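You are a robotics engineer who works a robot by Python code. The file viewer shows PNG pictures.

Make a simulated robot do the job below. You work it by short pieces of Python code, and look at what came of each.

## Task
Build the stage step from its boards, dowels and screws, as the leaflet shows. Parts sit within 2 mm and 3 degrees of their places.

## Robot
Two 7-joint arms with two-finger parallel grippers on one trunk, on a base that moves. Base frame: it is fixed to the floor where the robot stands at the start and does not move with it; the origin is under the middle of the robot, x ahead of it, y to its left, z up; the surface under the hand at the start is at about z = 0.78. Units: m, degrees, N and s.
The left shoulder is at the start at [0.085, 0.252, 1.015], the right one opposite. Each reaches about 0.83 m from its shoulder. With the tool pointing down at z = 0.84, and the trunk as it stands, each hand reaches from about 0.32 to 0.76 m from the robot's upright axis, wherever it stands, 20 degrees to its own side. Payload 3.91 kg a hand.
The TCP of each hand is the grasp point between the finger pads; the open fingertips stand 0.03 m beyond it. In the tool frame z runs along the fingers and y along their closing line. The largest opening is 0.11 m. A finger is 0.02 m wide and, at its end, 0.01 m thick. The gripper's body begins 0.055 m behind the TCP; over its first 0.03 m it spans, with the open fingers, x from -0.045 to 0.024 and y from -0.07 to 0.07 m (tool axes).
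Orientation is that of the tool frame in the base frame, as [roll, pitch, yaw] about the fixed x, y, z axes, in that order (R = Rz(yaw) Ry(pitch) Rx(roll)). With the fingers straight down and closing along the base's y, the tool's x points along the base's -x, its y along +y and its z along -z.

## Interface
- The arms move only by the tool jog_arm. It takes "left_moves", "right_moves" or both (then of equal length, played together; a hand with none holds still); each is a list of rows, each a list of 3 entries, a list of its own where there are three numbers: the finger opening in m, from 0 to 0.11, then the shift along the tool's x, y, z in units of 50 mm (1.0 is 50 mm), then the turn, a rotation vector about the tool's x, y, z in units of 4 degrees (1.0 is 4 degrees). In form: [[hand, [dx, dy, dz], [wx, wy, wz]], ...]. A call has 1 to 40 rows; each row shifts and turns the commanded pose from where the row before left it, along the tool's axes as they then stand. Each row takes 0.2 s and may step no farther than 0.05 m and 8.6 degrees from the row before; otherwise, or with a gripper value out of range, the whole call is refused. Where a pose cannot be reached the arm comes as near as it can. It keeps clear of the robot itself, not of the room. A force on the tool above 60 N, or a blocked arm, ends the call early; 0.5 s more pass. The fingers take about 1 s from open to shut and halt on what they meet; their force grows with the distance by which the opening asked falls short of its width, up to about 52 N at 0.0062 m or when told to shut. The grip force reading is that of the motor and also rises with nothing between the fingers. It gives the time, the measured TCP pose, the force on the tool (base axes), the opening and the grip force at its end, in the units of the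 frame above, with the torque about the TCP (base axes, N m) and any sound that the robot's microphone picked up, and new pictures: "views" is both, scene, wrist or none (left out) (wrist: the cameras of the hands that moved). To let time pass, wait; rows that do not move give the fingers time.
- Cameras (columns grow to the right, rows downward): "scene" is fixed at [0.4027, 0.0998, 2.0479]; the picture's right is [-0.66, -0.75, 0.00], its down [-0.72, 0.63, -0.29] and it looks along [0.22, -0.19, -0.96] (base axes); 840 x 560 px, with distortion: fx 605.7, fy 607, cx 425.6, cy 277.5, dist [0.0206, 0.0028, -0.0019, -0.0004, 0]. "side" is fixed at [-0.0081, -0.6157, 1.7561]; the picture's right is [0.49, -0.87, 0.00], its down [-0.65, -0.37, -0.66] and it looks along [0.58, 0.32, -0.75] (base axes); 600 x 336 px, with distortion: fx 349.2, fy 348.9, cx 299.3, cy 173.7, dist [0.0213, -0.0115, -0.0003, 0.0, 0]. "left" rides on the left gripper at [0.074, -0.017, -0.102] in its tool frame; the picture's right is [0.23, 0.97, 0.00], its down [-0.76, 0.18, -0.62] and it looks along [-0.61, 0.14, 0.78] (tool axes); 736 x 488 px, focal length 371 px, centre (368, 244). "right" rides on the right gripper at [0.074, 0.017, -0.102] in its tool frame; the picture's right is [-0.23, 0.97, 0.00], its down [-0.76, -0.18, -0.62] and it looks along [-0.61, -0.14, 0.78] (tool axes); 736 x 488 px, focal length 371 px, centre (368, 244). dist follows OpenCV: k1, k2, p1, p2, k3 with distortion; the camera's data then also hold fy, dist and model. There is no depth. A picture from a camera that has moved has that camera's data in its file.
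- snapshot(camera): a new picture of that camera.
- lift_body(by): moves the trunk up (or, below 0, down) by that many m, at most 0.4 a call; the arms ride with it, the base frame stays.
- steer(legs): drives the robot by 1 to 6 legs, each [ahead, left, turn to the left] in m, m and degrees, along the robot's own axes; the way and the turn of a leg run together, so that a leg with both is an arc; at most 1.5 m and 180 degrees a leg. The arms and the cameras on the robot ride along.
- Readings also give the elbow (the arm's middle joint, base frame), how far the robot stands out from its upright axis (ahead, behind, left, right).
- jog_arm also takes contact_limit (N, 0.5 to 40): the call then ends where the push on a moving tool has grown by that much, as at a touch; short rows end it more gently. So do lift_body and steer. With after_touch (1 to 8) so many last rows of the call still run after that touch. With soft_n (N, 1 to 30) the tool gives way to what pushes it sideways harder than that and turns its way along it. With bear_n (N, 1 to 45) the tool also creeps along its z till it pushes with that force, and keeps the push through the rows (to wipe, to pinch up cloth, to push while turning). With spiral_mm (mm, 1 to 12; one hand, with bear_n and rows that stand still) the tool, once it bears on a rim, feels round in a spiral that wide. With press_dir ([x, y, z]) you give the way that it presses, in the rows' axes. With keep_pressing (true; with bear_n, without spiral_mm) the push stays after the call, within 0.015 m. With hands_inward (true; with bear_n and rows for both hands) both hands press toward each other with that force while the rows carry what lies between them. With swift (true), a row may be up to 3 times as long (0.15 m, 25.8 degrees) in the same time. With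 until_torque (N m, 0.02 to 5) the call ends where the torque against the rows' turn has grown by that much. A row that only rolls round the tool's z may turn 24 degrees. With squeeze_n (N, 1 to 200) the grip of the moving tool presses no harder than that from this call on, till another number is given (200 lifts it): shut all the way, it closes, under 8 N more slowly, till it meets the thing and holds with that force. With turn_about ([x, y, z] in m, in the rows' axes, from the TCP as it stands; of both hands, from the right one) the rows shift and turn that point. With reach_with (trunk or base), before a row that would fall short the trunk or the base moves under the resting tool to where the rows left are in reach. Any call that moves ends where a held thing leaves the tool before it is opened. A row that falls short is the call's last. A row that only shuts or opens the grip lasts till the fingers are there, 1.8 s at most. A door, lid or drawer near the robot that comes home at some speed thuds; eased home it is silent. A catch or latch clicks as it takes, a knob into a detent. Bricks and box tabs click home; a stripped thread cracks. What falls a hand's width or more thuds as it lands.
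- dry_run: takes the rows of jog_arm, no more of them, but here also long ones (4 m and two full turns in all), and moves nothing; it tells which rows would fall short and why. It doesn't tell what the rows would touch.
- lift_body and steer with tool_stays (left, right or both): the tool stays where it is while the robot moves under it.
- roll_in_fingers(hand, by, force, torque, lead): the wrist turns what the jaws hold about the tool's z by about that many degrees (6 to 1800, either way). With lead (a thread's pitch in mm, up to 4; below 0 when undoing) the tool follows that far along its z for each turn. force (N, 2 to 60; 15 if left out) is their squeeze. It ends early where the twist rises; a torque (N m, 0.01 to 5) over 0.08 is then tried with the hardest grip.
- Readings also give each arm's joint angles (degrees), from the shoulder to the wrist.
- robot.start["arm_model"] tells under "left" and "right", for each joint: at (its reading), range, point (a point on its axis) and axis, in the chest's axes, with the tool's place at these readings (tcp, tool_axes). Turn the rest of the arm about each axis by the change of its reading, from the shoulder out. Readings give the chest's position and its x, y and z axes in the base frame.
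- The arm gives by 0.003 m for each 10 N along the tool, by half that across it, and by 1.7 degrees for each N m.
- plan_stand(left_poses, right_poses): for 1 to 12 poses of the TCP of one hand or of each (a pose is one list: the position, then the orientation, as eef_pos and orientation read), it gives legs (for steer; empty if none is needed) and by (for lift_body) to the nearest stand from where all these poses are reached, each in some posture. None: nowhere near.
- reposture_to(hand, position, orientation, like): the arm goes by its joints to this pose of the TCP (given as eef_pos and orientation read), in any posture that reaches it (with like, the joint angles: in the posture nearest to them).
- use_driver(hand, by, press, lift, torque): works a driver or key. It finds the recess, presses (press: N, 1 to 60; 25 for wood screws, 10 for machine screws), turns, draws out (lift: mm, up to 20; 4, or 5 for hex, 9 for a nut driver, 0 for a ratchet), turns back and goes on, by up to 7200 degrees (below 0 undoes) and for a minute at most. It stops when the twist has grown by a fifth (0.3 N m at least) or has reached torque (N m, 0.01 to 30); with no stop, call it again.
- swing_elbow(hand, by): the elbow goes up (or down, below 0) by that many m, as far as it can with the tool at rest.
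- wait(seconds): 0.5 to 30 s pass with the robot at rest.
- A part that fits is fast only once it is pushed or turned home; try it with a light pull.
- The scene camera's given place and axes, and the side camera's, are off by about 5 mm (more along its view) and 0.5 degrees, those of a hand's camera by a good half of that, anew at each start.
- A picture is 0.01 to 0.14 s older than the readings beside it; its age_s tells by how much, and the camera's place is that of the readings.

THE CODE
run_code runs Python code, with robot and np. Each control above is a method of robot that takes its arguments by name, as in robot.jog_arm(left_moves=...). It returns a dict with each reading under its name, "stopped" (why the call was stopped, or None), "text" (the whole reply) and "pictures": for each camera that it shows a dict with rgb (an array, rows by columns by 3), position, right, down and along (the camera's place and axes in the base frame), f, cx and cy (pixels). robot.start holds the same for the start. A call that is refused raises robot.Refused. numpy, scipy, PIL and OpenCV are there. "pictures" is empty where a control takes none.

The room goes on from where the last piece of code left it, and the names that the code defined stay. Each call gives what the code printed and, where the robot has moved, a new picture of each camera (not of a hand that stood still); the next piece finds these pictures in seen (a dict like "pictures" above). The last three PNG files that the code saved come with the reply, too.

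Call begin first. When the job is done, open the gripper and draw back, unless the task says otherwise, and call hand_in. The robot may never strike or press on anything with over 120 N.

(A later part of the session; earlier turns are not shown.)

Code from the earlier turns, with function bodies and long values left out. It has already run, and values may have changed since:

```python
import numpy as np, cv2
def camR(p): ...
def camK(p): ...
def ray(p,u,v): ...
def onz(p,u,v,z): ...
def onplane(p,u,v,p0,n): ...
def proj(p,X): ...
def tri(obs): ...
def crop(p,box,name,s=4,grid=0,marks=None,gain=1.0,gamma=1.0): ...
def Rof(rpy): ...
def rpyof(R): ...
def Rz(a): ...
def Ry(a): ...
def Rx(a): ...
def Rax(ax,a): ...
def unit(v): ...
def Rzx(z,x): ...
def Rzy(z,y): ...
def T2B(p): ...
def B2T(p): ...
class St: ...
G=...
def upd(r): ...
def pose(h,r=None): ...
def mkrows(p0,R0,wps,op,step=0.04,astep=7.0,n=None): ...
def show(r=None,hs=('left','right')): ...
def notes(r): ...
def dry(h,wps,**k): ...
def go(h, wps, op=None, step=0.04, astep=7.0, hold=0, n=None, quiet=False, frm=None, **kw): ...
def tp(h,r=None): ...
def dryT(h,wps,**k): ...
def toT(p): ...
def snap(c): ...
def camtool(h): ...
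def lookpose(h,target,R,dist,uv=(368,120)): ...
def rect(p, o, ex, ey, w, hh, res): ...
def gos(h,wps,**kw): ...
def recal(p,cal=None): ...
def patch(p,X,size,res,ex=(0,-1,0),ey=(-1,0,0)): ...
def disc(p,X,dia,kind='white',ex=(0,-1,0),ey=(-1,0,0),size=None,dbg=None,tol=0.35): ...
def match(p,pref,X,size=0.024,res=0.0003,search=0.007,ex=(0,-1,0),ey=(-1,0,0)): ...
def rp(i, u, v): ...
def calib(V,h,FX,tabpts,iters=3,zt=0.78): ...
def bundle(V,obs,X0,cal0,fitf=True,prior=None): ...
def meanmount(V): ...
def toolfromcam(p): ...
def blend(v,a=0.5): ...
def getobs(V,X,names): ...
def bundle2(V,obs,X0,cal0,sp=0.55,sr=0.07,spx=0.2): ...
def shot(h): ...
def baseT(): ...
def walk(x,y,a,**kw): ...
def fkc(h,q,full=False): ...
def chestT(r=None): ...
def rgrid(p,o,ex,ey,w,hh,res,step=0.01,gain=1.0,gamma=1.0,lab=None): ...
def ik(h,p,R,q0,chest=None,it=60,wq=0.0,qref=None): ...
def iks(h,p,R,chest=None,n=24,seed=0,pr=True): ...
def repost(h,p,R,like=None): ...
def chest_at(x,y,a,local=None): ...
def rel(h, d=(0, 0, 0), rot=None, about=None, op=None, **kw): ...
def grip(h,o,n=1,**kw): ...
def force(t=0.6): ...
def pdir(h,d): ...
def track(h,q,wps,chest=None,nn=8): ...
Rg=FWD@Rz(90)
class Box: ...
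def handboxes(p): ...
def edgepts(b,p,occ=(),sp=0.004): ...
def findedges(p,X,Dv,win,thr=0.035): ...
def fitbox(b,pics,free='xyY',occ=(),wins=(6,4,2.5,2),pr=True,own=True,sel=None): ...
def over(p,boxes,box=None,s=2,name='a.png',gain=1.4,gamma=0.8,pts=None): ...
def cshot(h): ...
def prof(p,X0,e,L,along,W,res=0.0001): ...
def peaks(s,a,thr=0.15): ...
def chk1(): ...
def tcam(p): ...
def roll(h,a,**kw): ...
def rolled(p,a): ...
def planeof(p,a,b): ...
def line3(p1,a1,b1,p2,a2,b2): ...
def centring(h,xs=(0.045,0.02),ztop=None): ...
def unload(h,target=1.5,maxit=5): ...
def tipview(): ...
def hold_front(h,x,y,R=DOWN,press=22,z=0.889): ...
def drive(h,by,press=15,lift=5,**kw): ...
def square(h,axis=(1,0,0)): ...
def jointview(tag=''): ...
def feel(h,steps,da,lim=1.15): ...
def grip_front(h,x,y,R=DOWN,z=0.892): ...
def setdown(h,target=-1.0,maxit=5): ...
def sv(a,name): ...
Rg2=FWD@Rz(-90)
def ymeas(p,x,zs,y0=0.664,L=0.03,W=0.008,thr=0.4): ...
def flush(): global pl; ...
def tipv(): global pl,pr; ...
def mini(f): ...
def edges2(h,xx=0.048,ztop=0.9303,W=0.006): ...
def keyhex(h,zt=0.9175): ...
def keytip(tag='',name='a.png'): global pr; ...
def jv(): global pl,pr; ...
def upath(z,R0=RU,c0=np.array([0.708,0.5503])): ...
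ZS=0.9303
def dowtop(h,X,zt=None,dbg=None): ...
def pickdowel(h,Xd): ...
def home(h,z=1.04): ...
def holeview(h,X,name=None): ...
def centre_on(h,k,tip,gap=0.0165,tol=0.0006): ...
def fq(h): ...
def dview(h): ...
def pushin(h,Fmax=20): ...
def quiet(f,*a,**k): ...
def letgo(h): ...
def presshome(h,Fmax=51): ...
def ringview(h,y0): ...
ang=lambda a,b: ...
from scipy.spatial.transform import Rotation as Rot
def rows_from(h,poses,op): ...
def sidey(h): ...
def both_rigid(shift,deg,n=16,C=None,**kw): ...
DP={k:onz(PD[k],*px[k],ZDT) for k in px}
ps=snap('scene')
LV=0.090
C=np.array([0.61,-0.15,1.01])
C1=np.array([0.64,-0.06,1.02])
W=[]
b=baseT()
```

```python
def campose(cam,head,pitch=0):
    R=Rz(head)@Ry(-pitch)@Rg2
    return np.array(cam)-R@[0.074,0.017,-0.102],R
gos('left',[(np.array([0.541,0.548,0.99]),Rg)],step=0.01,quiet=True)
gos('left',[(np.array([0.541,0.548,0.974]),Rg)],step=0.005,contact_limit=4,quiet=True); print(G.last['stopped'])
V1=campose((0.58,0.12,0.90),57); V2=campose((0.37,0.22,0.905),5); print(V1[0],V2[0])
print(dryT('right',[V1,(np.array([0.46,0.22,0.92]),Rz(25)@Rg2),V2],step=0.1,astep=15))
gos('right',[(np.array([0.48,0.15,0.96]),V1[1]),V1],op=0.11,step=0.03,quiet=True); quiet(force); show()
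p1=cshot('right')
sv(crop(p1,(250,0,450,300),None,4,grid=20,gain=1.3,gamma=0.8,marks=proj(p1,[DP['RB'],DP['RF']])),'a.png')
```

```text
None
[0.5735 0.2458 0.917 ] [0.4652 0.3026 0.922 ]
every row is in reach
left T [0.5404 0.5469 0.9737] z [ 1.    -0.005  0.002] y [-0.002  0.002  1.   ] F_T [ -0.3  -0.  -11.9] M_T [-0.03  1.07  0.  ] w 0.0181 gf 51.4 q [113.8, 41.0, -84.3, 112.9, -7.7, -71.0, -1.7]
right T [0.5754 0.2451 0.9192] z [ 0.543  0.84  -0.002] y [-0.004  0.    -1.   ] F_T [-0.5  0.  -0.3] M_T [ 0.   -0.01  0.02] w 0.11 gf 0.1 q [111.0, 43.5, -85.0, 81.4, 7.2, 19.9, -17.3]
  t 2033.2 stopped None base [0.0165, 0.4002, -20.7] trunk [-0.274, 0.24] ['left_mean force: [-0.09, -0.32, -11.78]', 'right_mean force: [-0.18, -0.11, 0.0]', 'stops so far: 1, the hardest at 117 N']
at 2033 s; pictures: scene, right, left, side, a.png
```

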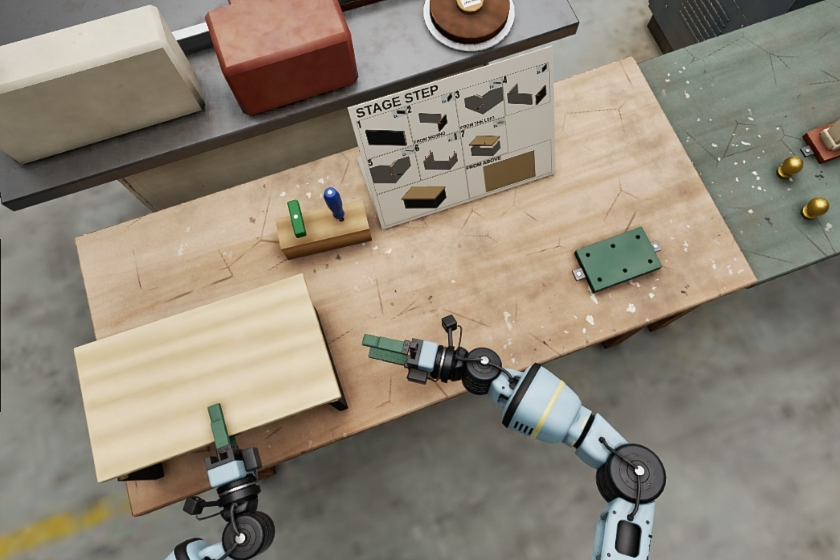

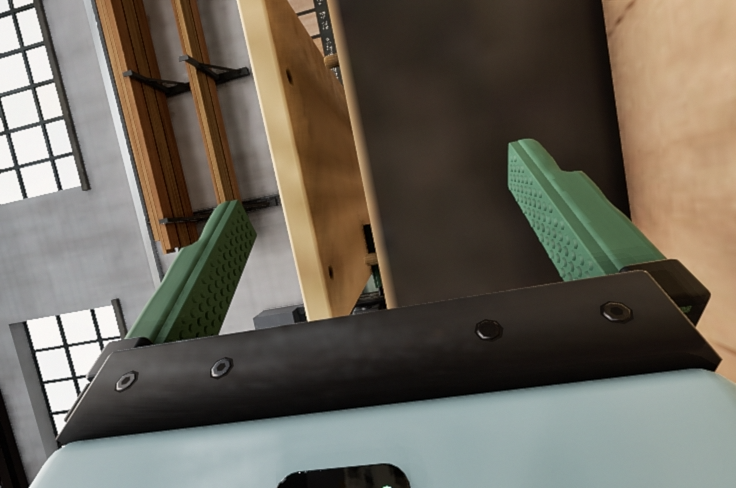

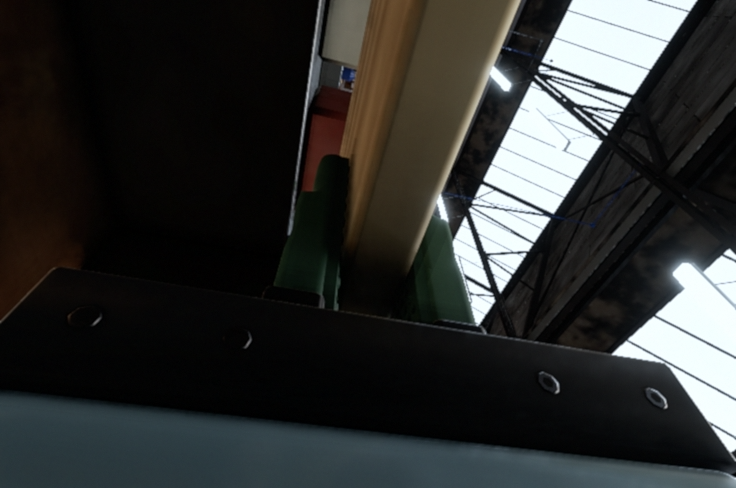

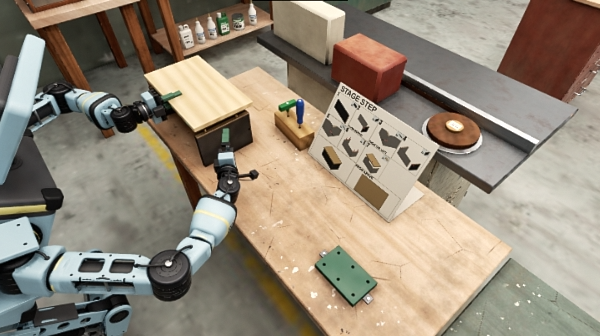

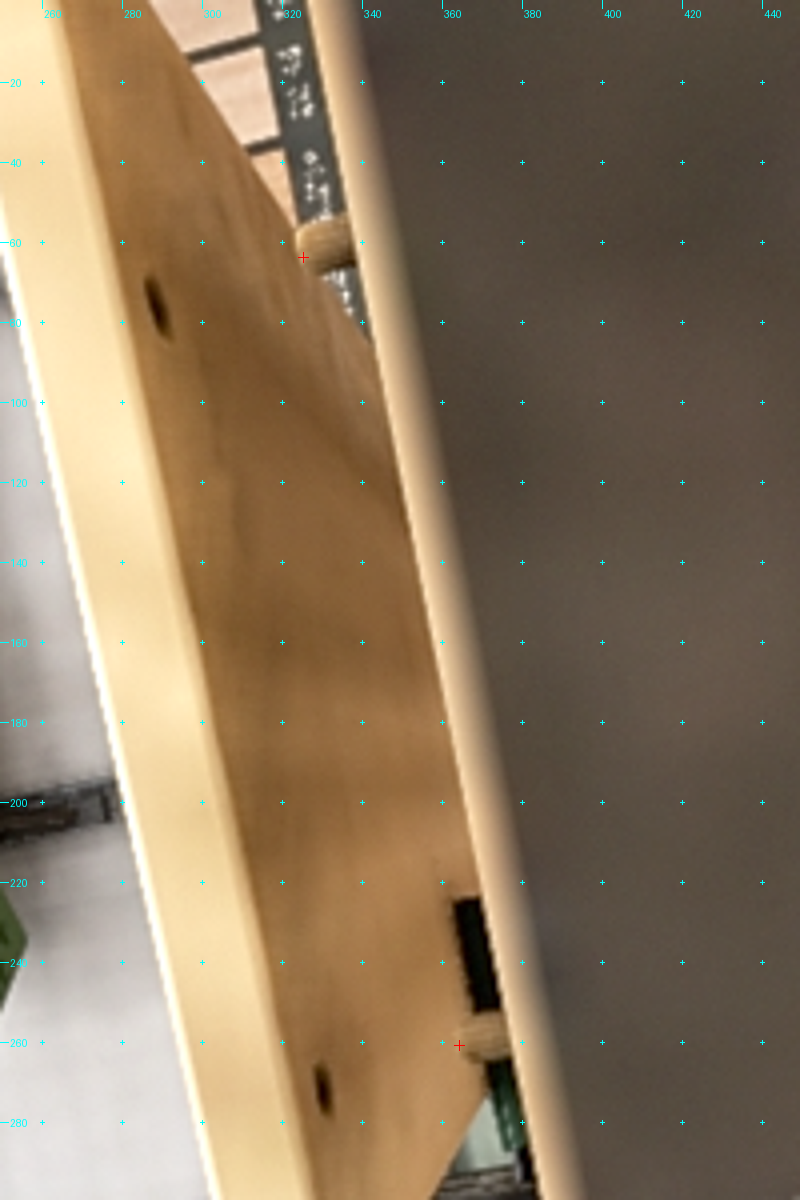

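```python
import cv2
from PIL import Image, ImageDraw
print([k for k in p1.keys()])
def vview(p,X,half=0.012,z0=0.928,z1=0.972,res=0.0001,gain=1.3):
    cam=np.array(p['position']) if 'position' in p else None
    d=np.array([X[0]-cam[0],X[1]-cam[1],0]); d/=np.linalg.norm(d); u=np.array([d[1],-d[0],0])
    us=np.arange(-half,half+1e-9,res); zs=np.arange(z1,z0-1e-9,-res)
    U,Z=np.meshgrid(us,zs); Pts=np.stack([X[0]+U*u[0],X[1]+U*u[1],Z],-1).reshape(-1,3)
    uv=np.array(proj(p,Pts)).reshape(len(zs),len(us),2).astype(np.float32)
    im=cv2.remap(np.asarray(p['rgb']).astype(np.float32),uv[...,0],uv[...,1],cv2.INTER_CUBIC)
    return dict(im=im,us=us,zs=zs,u=u,d=d,X=np.array(X),cam=cam)
def vshow(vs,name,gain=1.3,k=1.4):
    out=[]
    for v in vs:
        im=np.clip(255*(np.clip(v['im'],0,255)/255*gain)**0.8,0,255).astype(np.uint8)
        I=Image.fromarray(im).resize((int(im.shape[1]*k),int(im.shape[0]*k)),Image.BICUBIC); dr=ImageDraw.Draw(I)
        r=abs(v['us'][1]-v['us'][0])
        for um in range(int(np.ceil(v['us'][0]*250))*4,int(v['us'][-1]*1000)+1,4):
            x=(um/1000-v['us'][0])/r*k; dr.text((x-4,0),str(um),fill=(0,255,255))
            for zm in range(int(np.ceil(v['zs'][-1]*250))*4,int(v['zs'][0]*1000)+1,4):
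                y=(v['zs'][0]-zm/1000)/r*k; dr.line([x-2,y,x+2,y],fill=(0,255,255)); dr.line([x,y-2,x,y+2],fill=(0,255,255))
                if um==0: dr.text((0,y-5),str(zm),fill=(0,255,255))
        for (uu,zz) in v.get('marks',[]):
            x=(uu-v['us'][0])/r*k; y=(v['zs'][0]-zz)/r*k; dr.line([x-5,y,x+5,y],fill=(255,0,0)); dr.line([x,y-5,x,y+5],fill=(255,0,0))
        out.append(np.array(I))
    sv(np.hstack(out),name)
gos('right',[(np.array([0.46,0.22,0.92]),Rz(25)@Rg2),V2],step=0.03,quiet=True); quiet(force); show()
p2=cshot('right'); print(p1['position'],p2['position'])
VS=[vview(p,DP[k]) for p in (p1,p2) for k in ('RB','RF')]
vshow(VS,'a.png')
```

```text
['position', 'right', 'down', 'along', 'f', 'cx', 'cy', 'age_s', 'rgb', 'tool_r', 'hand', 'tool', 'given', 'w']
left T [0.5404 0.547  0.9737] z [ 1.    -0.005  0.002] y [-0.002  0.002  1.   ] F_T [  0.5   0.1 -10.9] M_T [-0.    1.04 -0.01] w 0.0181 gf 52.2 q [114.1, 41.0, -84.1, 113.0, -7.4, -71.1, -1.9]
right T [0.4629 0.3056 0.92  ] z [ 0.996  0.084 -0.002] y [-0.002  0.002 -1.   ] F_T [-0.2  0.2 -0.8] M_T [0.01 0.01 0.02] w 0.11 gf 0.1 q [77.0, 22.6, -56.3, 121.2, -26.7, -73.4, -29.4]
  t 2036.0 stopped None base [0.0165, 0.4002, -20.7] trunk [-0.274, 0.24] ['left_mean force: [-0.04, -0.14, -11.98]', 'right_mean force: [0.01, -0.2, -0.07]', 'stops so far: 1, the hardest at 117 N']
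[0.584  0.1131 0.9037] [0.3646 0.2174 0.9036]
at 2036 s; pictures: scene, right, side, a.png
```

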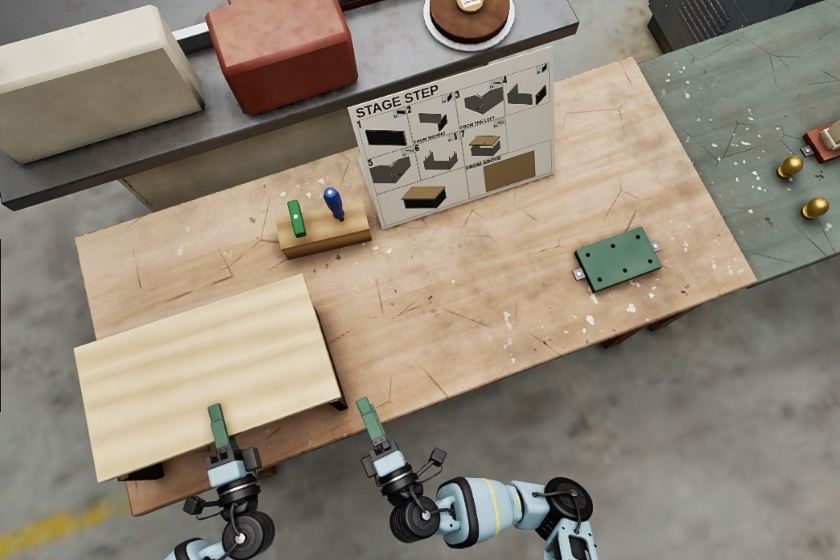

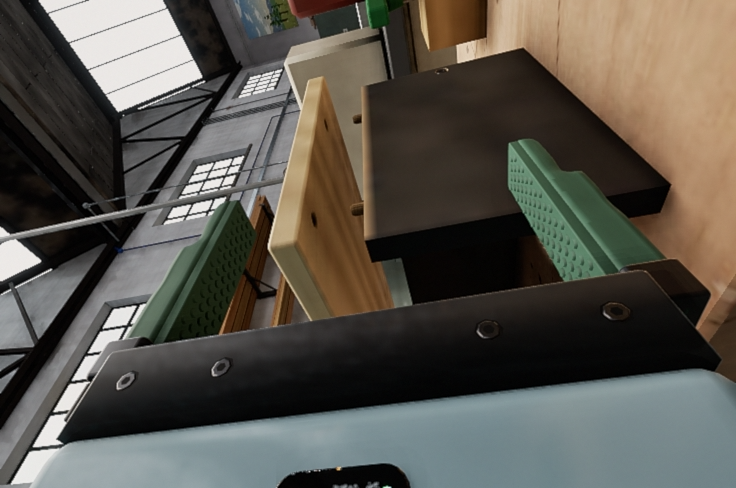

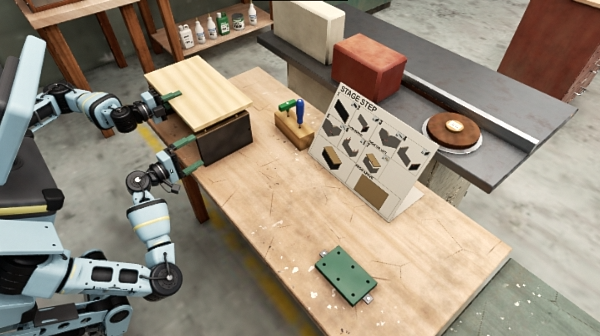

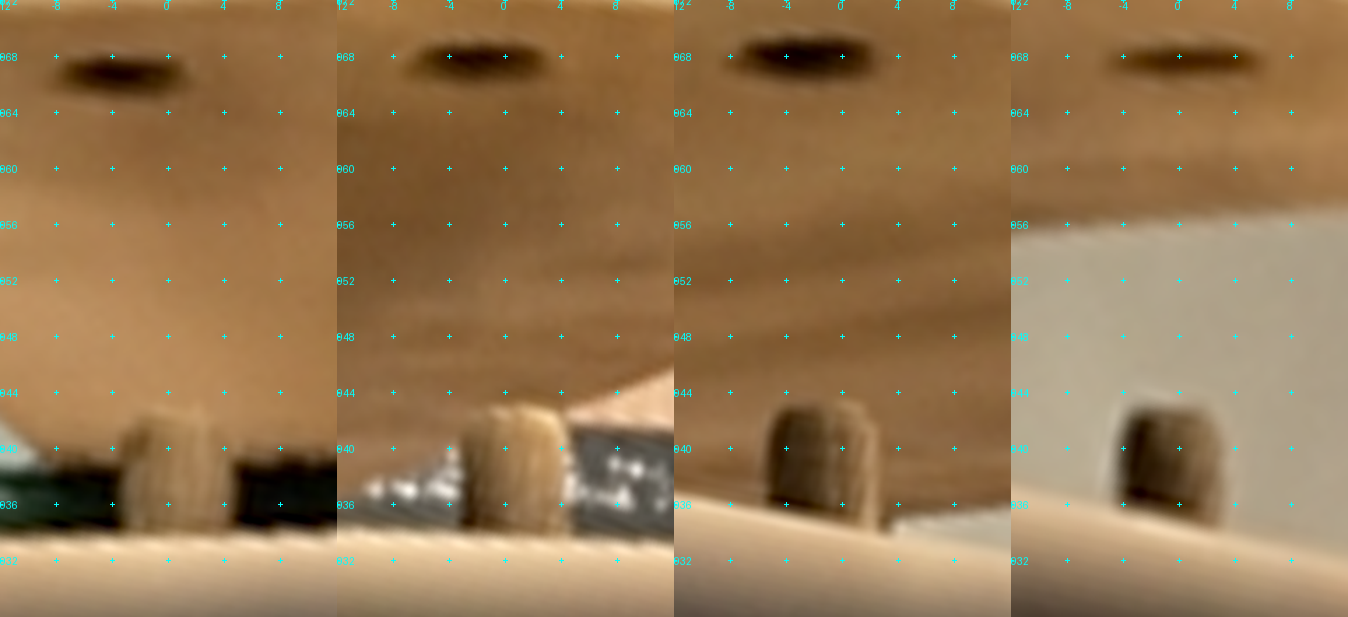

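```python
from scipy.ndimage import map_coordinates, gaussian_filter1d
def edgefit(p,A,B,z,half=0.008,n=40,sign=0):
    A=np.array(A,float);B=np.array(B,float); t=(B-A)/np.linalg.norm(B-A); nn=np.array([-t[1],t[0]])
    g=np.asarray(p['rgb']).astype(float); ss=np.arange(-half,half,0.0002); out=[]
    for s in np.linspace(0,1,n):
        c=A+(B-A)*s; P=np.c_[c[0]+ss*nn[0],c[1]+ss*nn[1],np.full(len(ss),z)]; uv=np.array(proj(p,P))
        v=np.stack([map_coordinates(g[...,ch],[uv[:,1],uv[:,0]],order=1) for ch in range(3)],1)
        dv=gaussian_filter1d(v,4,axis=0,order=1); m=np.linalg.norm(dv,axis=1) if sign==0 else sign*dv.sum(1)
        i=np.argmax(m); lo,hi=max(0,i-8),min(len(m),i+9); w=np.clip(m[lo:hi]-0.5*m[i],0,None)
        out.append((s*np.linalg.norm(B-A),(ss[lo:hi]*w).sum()/w.sum()))
    o=np.array(out); k=np.ones(len(o),bool)
    for it in range(4):
        c=np.polyfit(o[k,0],o[k,1],1); r=o[:,1]-np.polyval(c,o[:,0]); k=np.abs(r)<max(2.0*r[k].std(),0.0002)
    mid=(A+B)/2+nn*np.polyval(c,np.linalg.norm(B-A)/2)
    return np.degrees(np.arctan2(t[1],t[0])+np.arctan(c[0])),mid,r[k].std(),k.sum()
ps2=snap('scene')
for uv in [(75,348),(303,273),(341,399),(101,482)]: print(onz(ps2,*uv,0.984))
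c=[onz(ps2,*uv,0.984) for uv in [(75,348),(303,273),(341,399),(101,482)]]
mix=lambda a,b,s:(a+(b-a)*s)[:2]
print('front',edgefit(ps2,mix(c[1],c[0],.05),mix(c[1],c[0],.95),0.984))
print('back L',edgefit(ps2,mix(c[2],c[3],.05),mix(c[2],c[3],.95),0.984))
print('left',edgefit(ps2,mix(c[3],c[0],.05),mix(c[3],c[0],.95),0.984))
print('right',edgefit(ps2,mix(c[2],c[1],.05),mix(c[2],c[1],.95),0.984))
a=onz(ps,106,359,ZS); b_=onz(ps,295,295,ZS); print(a,b_)
print('frame front',edgefit(ps,mix(b_,a,.03),mix(b_,a,.97),ZS,half=0.005))
```

```text
[0.7369 0.7495 0.984 ]
[0.7324 0.3339 0.984 ]
[0.491 0.338 0.984]
[0.4994 0.7505 0.984 ]
front (np.float64(89.38919221763588), array([0.7361, 0.5417]), np.float64(0.0001629975872527588), np.int64(36))
back L (np.float64(89.38105085749699), array([0.4982, 0.5442]), np.float64(0.00025260394954922224), np.int64(32))
left (np.float64(-0.88019366213872), array([0.6182, 0.7545]), np.float64(8.83800344994518e-05), np.int64(38))
right (np.float64(-0.07148335361500244), array([0.6117, 0.3359]), np.float64(0.0005124154620604886), np.int64(40))
[0.7172 0.7263 0.9303] [0.7153 0.3658 0.9303]
frame front (np.float64(90.03752885684287), array([0.7186, 0.546 ]), np.float64(0.00014242736703880924), np.int64(39))
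at 2036 s; pictures: none, as the robot has not moved
```

```python
CB=np.array([0.6173,0.548,0.96])
def mv(h,shift=(0,0,0),rv=(0,0,0),about=None,n=None,op=0.0,hold=0,**kw):
    P,R=tp(h); A=P if about is None else np.array(about); shift=np.array(shift,float); rv=np.array(rv,float)
    n=n or max(1,int(np.ceil(np.linalg.norm(shift)/0.004)),int(np.ceil(np.linalg.norm(rv)/0.5)))
    ps_=[]
    for i in range(1,n+1):
        s=i/n; Q=Rot.from_rotvec(rv*s,degrees=True).as_matrix(); ps_.append((A+Q@(P-A)+shift*s,Q@R))
    rows=rows_from(h,ps_,op)+[[float(op),[0,0,0],[0,0,0]]]*hold
    r=robot.jog_arm(**{h+'_moves':rows},**kw); G.last=r
    if r['stopped']: print(r['stopped'])
    return r
mv('left',(0.0017,0.0022,-0.010),(0,0,0.68),about=CB,hold=2); quiet(force); show()
p2=cshot('right')
V3=campose((0.44,0.20,0.872),50); print(V3[0])
gos('right',[(np.array([0.44,0.30,0.91]),Rz(25)@Rg2),V3],step=0.02,quiet=True); quiet(force)
p3=cshot('right')
gos('right',[(np.array([0.47,0.25,0.91]),V3[1]),V1],step=0.03,quiet=True); quiet(force)
p1=cshot('right')
VS=[vview(p,DP[k],z1=0.964) for p in (p1,p2) for k in ('RB','RF')]
vshow(VS,'a.png'); vshow([vview(p3,DP[k],z1=0.964) for k in ('LB','LF')],'b.png',gain=1.6); sv(p3['rgb'],'c.png')
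```

```text
left T [0.5426 0.5482 0.9649] z [1.    0.005 0.003] y [-0.004  0.003  1.   ] F_T [  0.4  -0.1 -12. ] M_T [0.03 1.05 0.  ] w 0.0181 gf 51.8 q [114.6, 40.8, -86.2, 112.3, -8.6, -71.5, -0.1]
right T [0.4629 0.3056 0.9201] z [ 0.996  0.084 -0.002] y [-0.002  0.002 -1.   ] F_T [ 0.3 -0.7  0.4] M_T [ 0.01 -0.02  0.  ] w 0.11 gf 0.2 q [77.1, 22.6, -56.2, 121.2, -26.6, -73.6, -29.5]
  t 2037.8 stopped None base [0.0165, 0.4002, -20.7] trunk [-0.274, 0.24] ['left_mean force: [0.16, -0.17, -11.71]', 'right_mean force: [0.26, -0.17, 0.2]', 'stops so far: 1, the hardest at 117 N']
[0.4489 0.3257 0.889 ]
at 2043 s; pictures: scene, right, left, side, a.png, b.png, c.png
```

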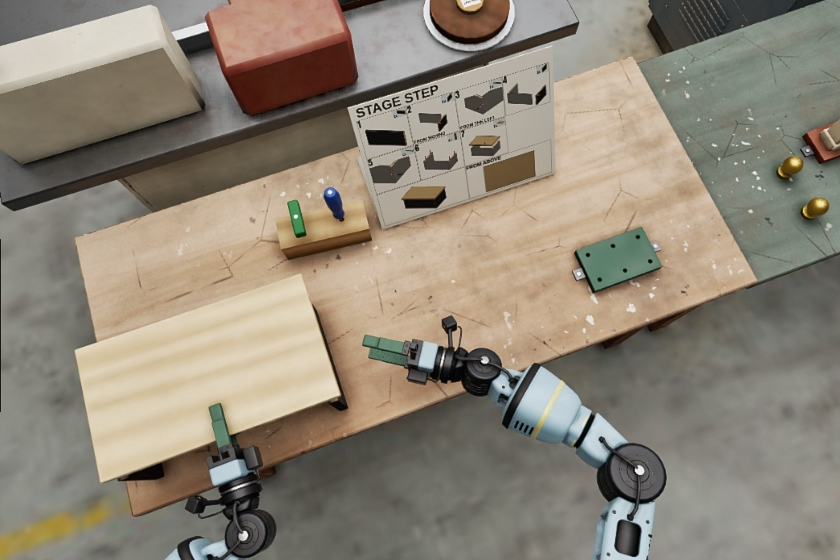

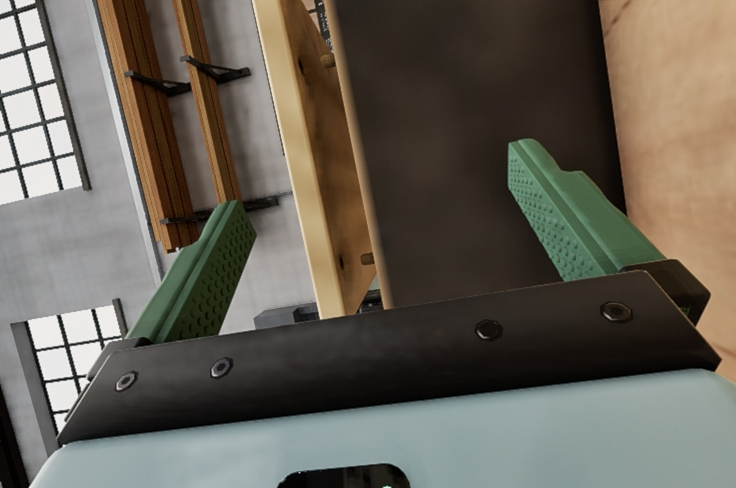

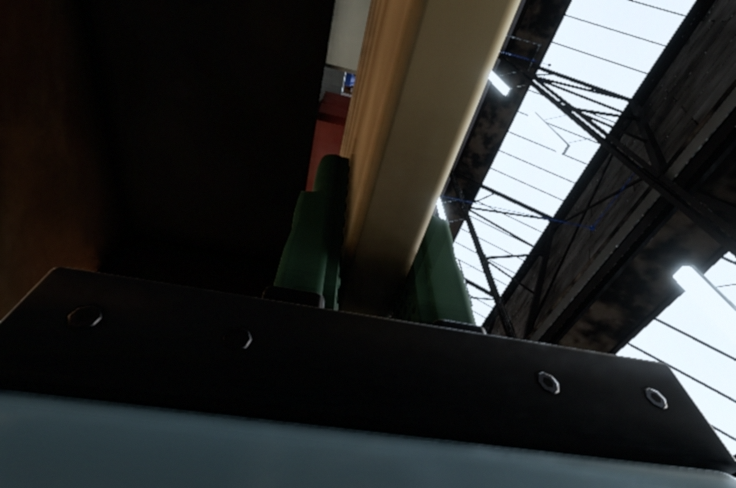

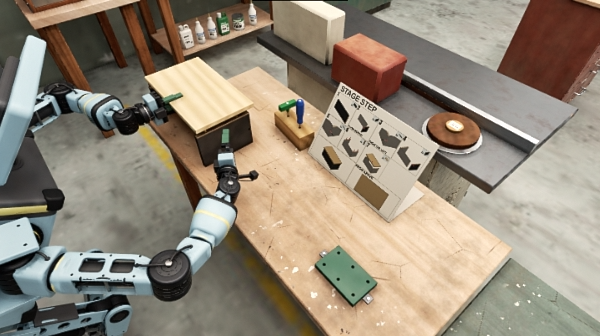

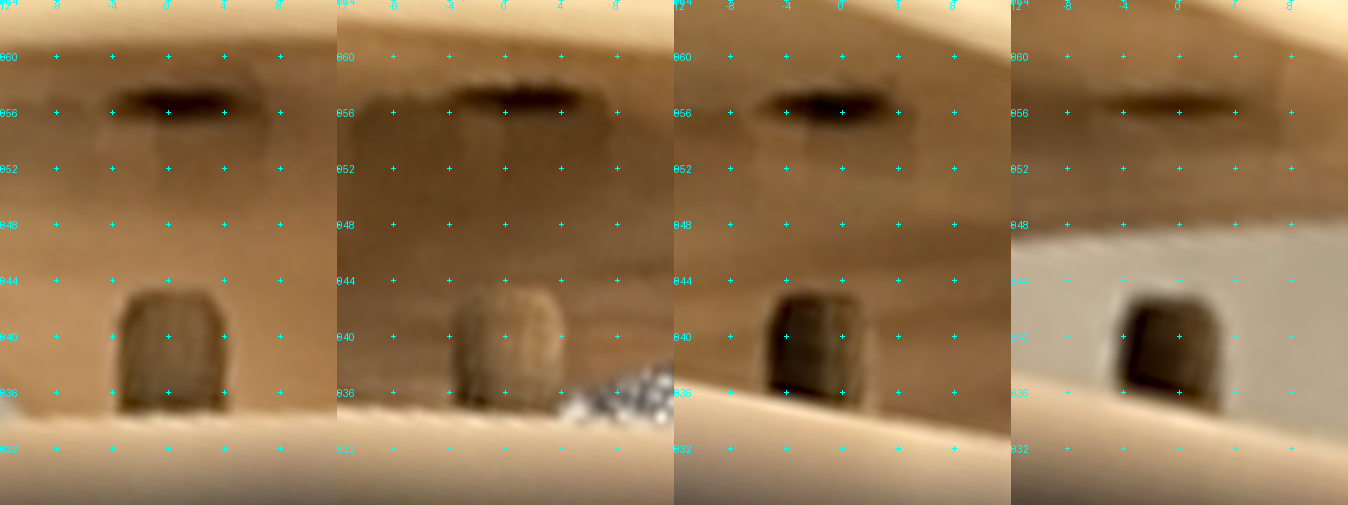

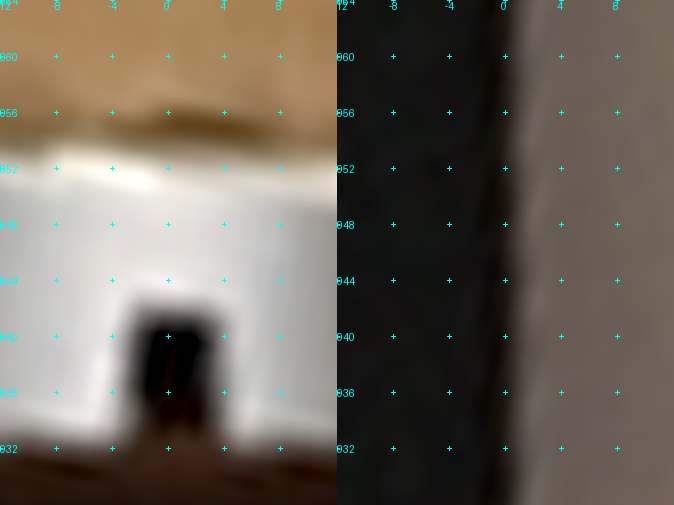

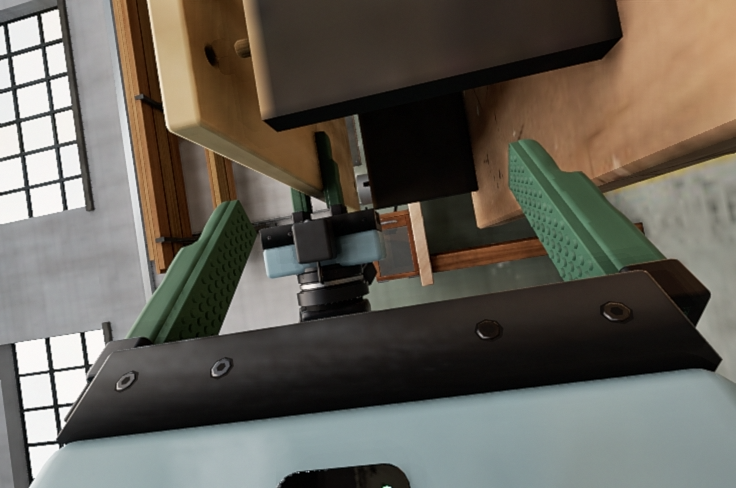

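```python
def topedges(zz):
    res=[]
    ps2=snap('scene'); cc=[np.array([0.739,0.753,zz]),np.array([0.737,0.338,zz]),np.array([0.498,0.338,zz]),np.array([0.499,0.755,zz])]
    print('front',edgefit(ps2,mix(cc[1],cc[0],.05),mix(cc[1],cc[0],.95),zz))
    print('back',edgefit(ps2,mix(cc[2],cc[3],.05),mix(cc[2],cc[3],.95),zz))
    print('left',edgefit(ps2,mix(cc[3],cc[0],.05),mix(cc[3],cc[0],.95),zz))
topedges(0.974); topedges(0.974)
sv(crop(p3,(335,170,385,210),None,20,grid=5,gain=1.4,gamma=0.8),'a.png')
```

```text
front (np.float64(89.92547289641477), array([0.7382, 0.5455]), np.float64(0.00018625477338875737), np.int64(38))
back (np.float64(90.01173189589504), array([0.5002, 0.5465]), np.float64(0.00022396186156360218), np.int64(32))
left (np.float64(-0.2008217021504328), array([0.619 , 0.7569]), np.float64(0.00011437109760418387), np.int64(39))
front (np.float64(89.91643180541325), array([0.7382, 0.5455]), np.float64(0.00014185115395561068), np.int64(35))
back (np.float64(90.01517511361374), array([0.5002, 0.5465]), np.float64(0.00022430084297877484), np.int64(32))
left (np.float64(-0.20230718831333286), array([0.619 , 0.7569]), np.float64(0.00011707973978955956), np.int64(39))
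at 2043 s; pictures: a.png
```

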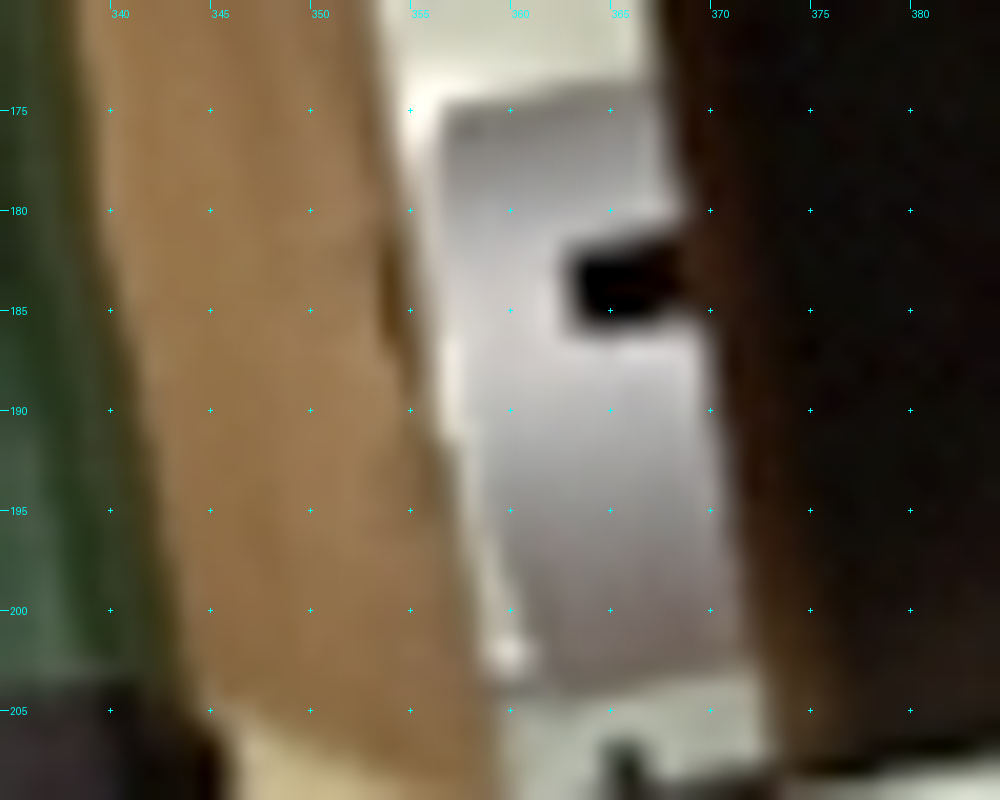

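```python
mv('left',(-0.0009,0.0,-0.008),(0.25,0,0.1),about=CB,hold=2); quiet(force); show(hs=('left',))
p1=cshot('right')
gos('right',[(np.array([0.46,0.22,0.92]),Rz(25)@Rg2),V2],step=0.03,quiet=True); quiet(force)
p2=cshot('right')
VS=[vview(p,DP[k],z1=0.956) for p in (p1,p2) for k in ('RB','RF')]
vshow(VS,'a.png',gain=1.6); topedges(0.966)
```

```text
left T [0.5415 0.5475 0.9562] z [1.    0.005 0.003] y [-0.004  0.003  1.   ] F_T [ -0.2   0.  -11.9] M_T [-0.04  1.07 -0.02] w 0.0181 gf 51.9 q [113.6, 40.6, -86.4, 112.1, -9.7, -71.5, 0.4]
  t 2044.9 stopped None base [0.0165, 0.4002, -20.7] trunk [-0.274, 0.24] ['left_mean force: [0.37, -0.16, -11.38]', 'right_mean force: [0.5, -0.23, -0.59]', 'stops so far: 1, the hardest at 117 N']
front (np.float64(89.92051349409365), array([0.7377, 0.5455]), np.float64(0.00016096934758044), np.int64(38))
back (np.float64(90.03095738801008), array([0.4995, 0.5465]), np.float64(0.0002860553027213668), np.int64(32))
left (np.float64(-0.21438981128734785), array([0.619 , 0.7562]), np.float64(0.00010147505292053766), np.int64(38))
at 2048 s; pictures: scene, right, left, side, a.png
```

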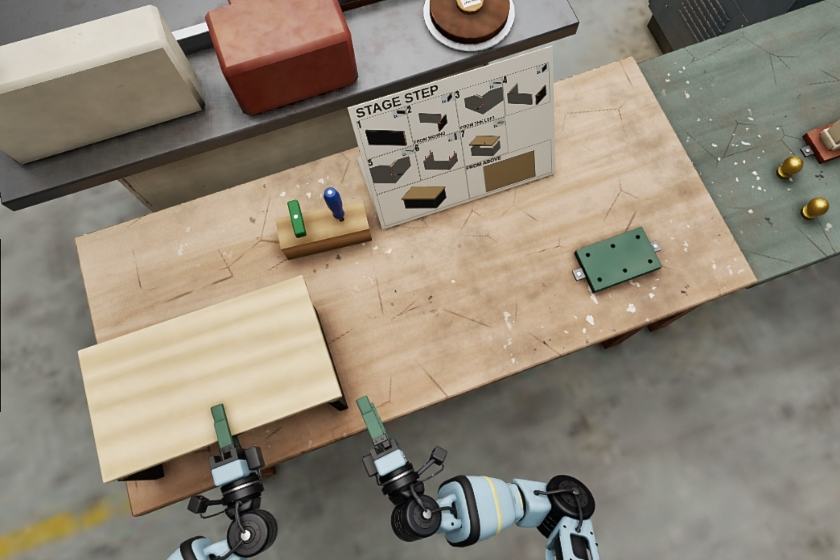

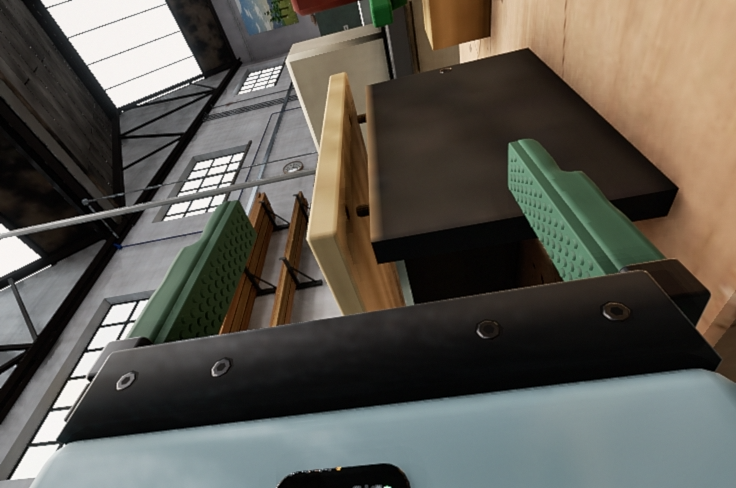

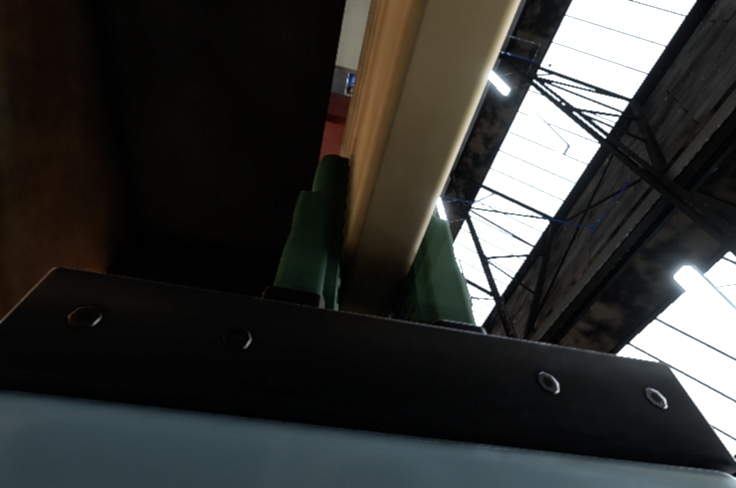

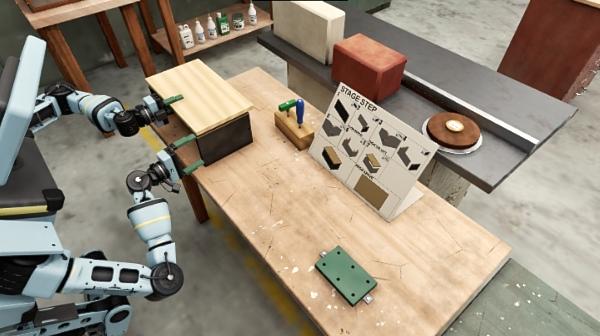

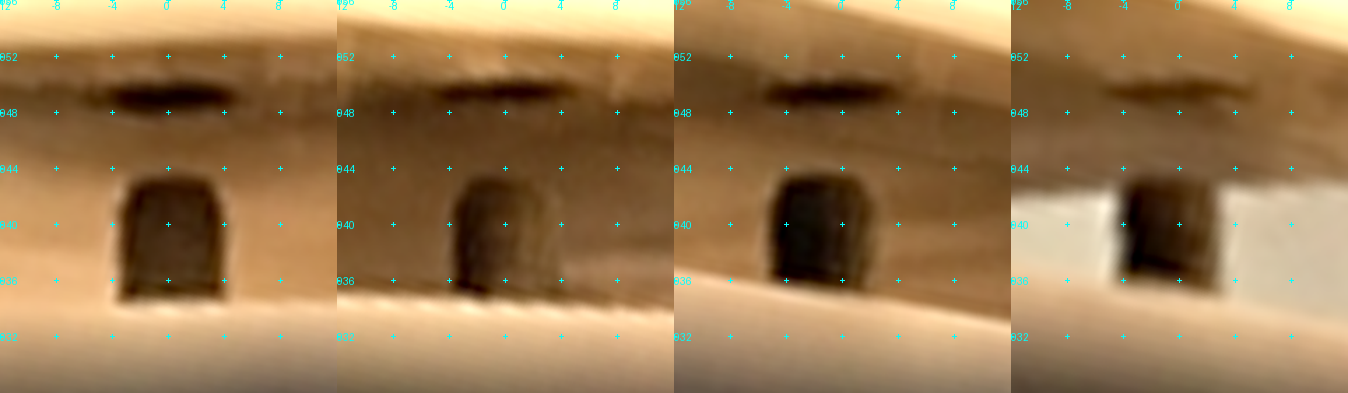

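```python
mv('left',(0,0.0007,-0.003),hold=2); quiet(force)
pa=cshot('right')
mv('left',(0,0,-0.009),n=12,contact_limit=7); force(); show(hs=('left',))
pb=cshot('right')
vshow([vview(p,DP[k],z1=0.956) for p in (pa,pb) for k in ('RB','RF')],'a.png',gain=1.8)
```

```text
stopped in row 12 (left hand): the force on the tool changed by as much as was asked; the commanded pose now lies on the row's line, as far along as the tool got
left F [ 2.1  1.1 -3.4] M [0.02 0.72 0.01] right F [0.3 0.1 0.1] M [0.   0.   0.02]
left T [0.5422 0.5479 0.9474] z [1.    0.007 0.012] y [-0.012  0.002  1.   ] F_T [ 2.   1.6 -4.4] M_T [0.02 0.72 0.01] w 0.0181 gf 51.9 q [112.3, 40.5, -86.6, 111.6, -11.9, -71.3, 1.3]
  t 2052.5 stopped None base [0.0165, 0.4002, -20.7] trunk [-0.274, 0.24] ['left_mean force: [2.34, 0.24, -3.43]', 'right_mean force: [0.32, -0.04, 0.12]', 'stops so far: 1, the hardest at 117 N']
at 2053 s; pictures: scene, left, side, a.png
```

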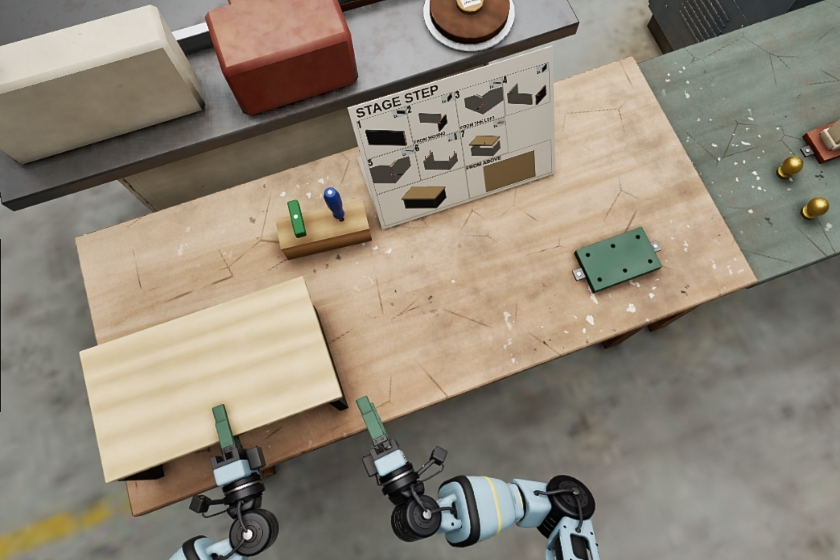

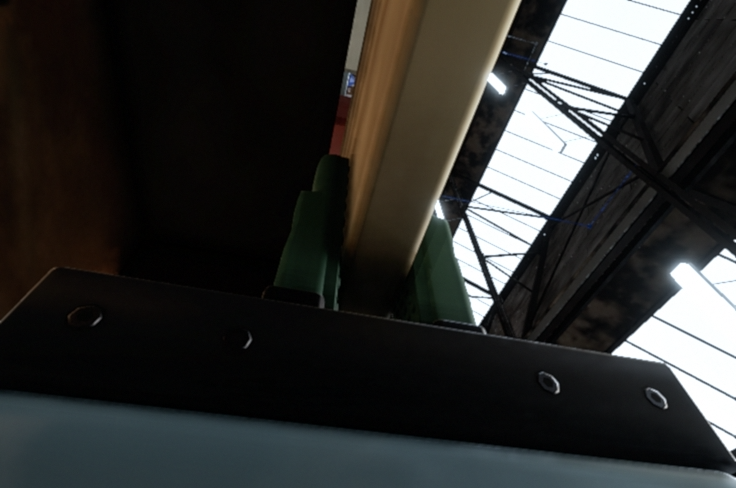

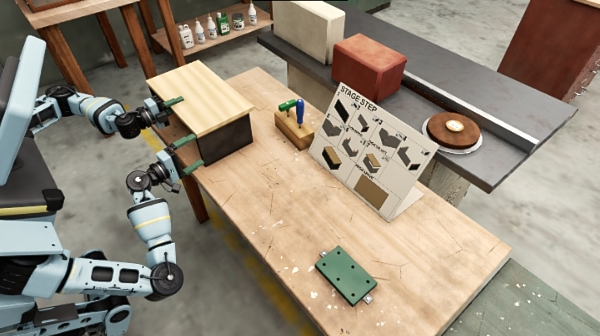

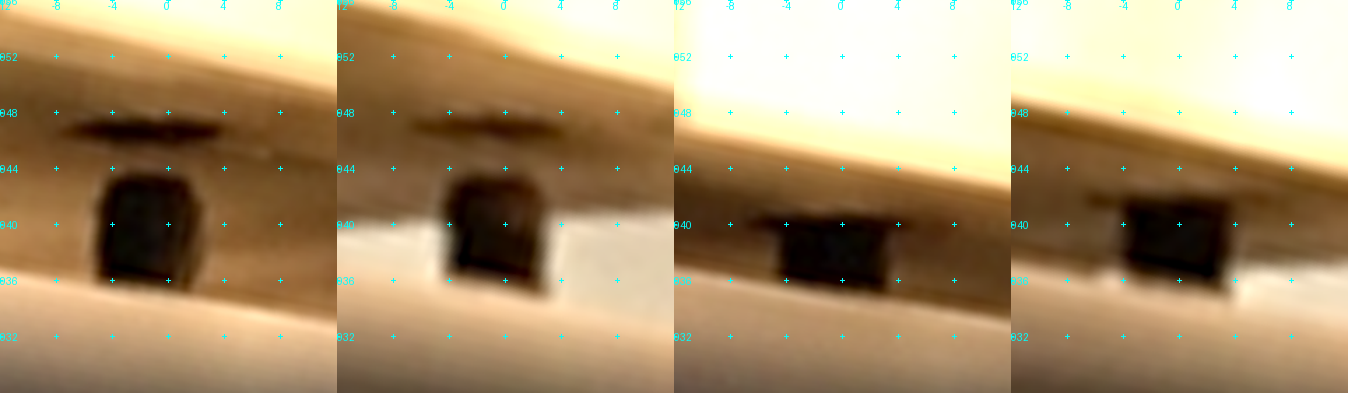

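```python
mv('left',(0,0,-0.002),(0,1.2,0),n=6,hold=1); force()
mv('left',(0,0,-0.003),(0,1.2,0),n=6,hold=1); force(); show(hs=('left',))
pb=cshot('right')
gos('right',[(np.array([0.44,0.30,0.91]),Rz(25)@Rg2),V3],step=0.02,quiet=True); quiet(force)
p3=cshot('right')
vshow([vview(pb,DP[k],z0=0.924,z1=0.956) for k in ('RB','RF')]+[vview(p3,DP[k],z0=0.924,z1=0.956) for k in ('RB','LB')],'a.png',gain=1.8)
```

```text
left F [2.4 0.  0.3] M [-0.04  0.16  0.04] right F [-0.4 -0.  -0.2] M [ 0.   -0.03  0.  ]
left F [3.3 1.3 3.3] M [-0.04 -0.08 -0.05] right F [ 0.   0.  -0.4] M [ 0.   -0.01 -0.03]
left T [0.5422 0.5479 0.9473] z [1.    0.009 0.007] y [-0.007 -0.     1.   ] F_T [3.3 1.1 3.3] M_T [-0.04 -0.08 -0.05] w 0.0181 gf 52.6 q [112.3, 40.5, -86.3, 111.5, -11.3, -71.2, 0.9]
  t 2056.8 stopped None base [0.0165, 0.4002, -20.7] trunk [-0.274, 0.24] ['left_mean force: [3.56, 0.06, 3.31]', 'right_mean force: [0.04, 0.03, -0.39]', 'stops so far: 1, the hardest at 117 N']
at 2059 s; pictures: scene, right, side, a.png
```

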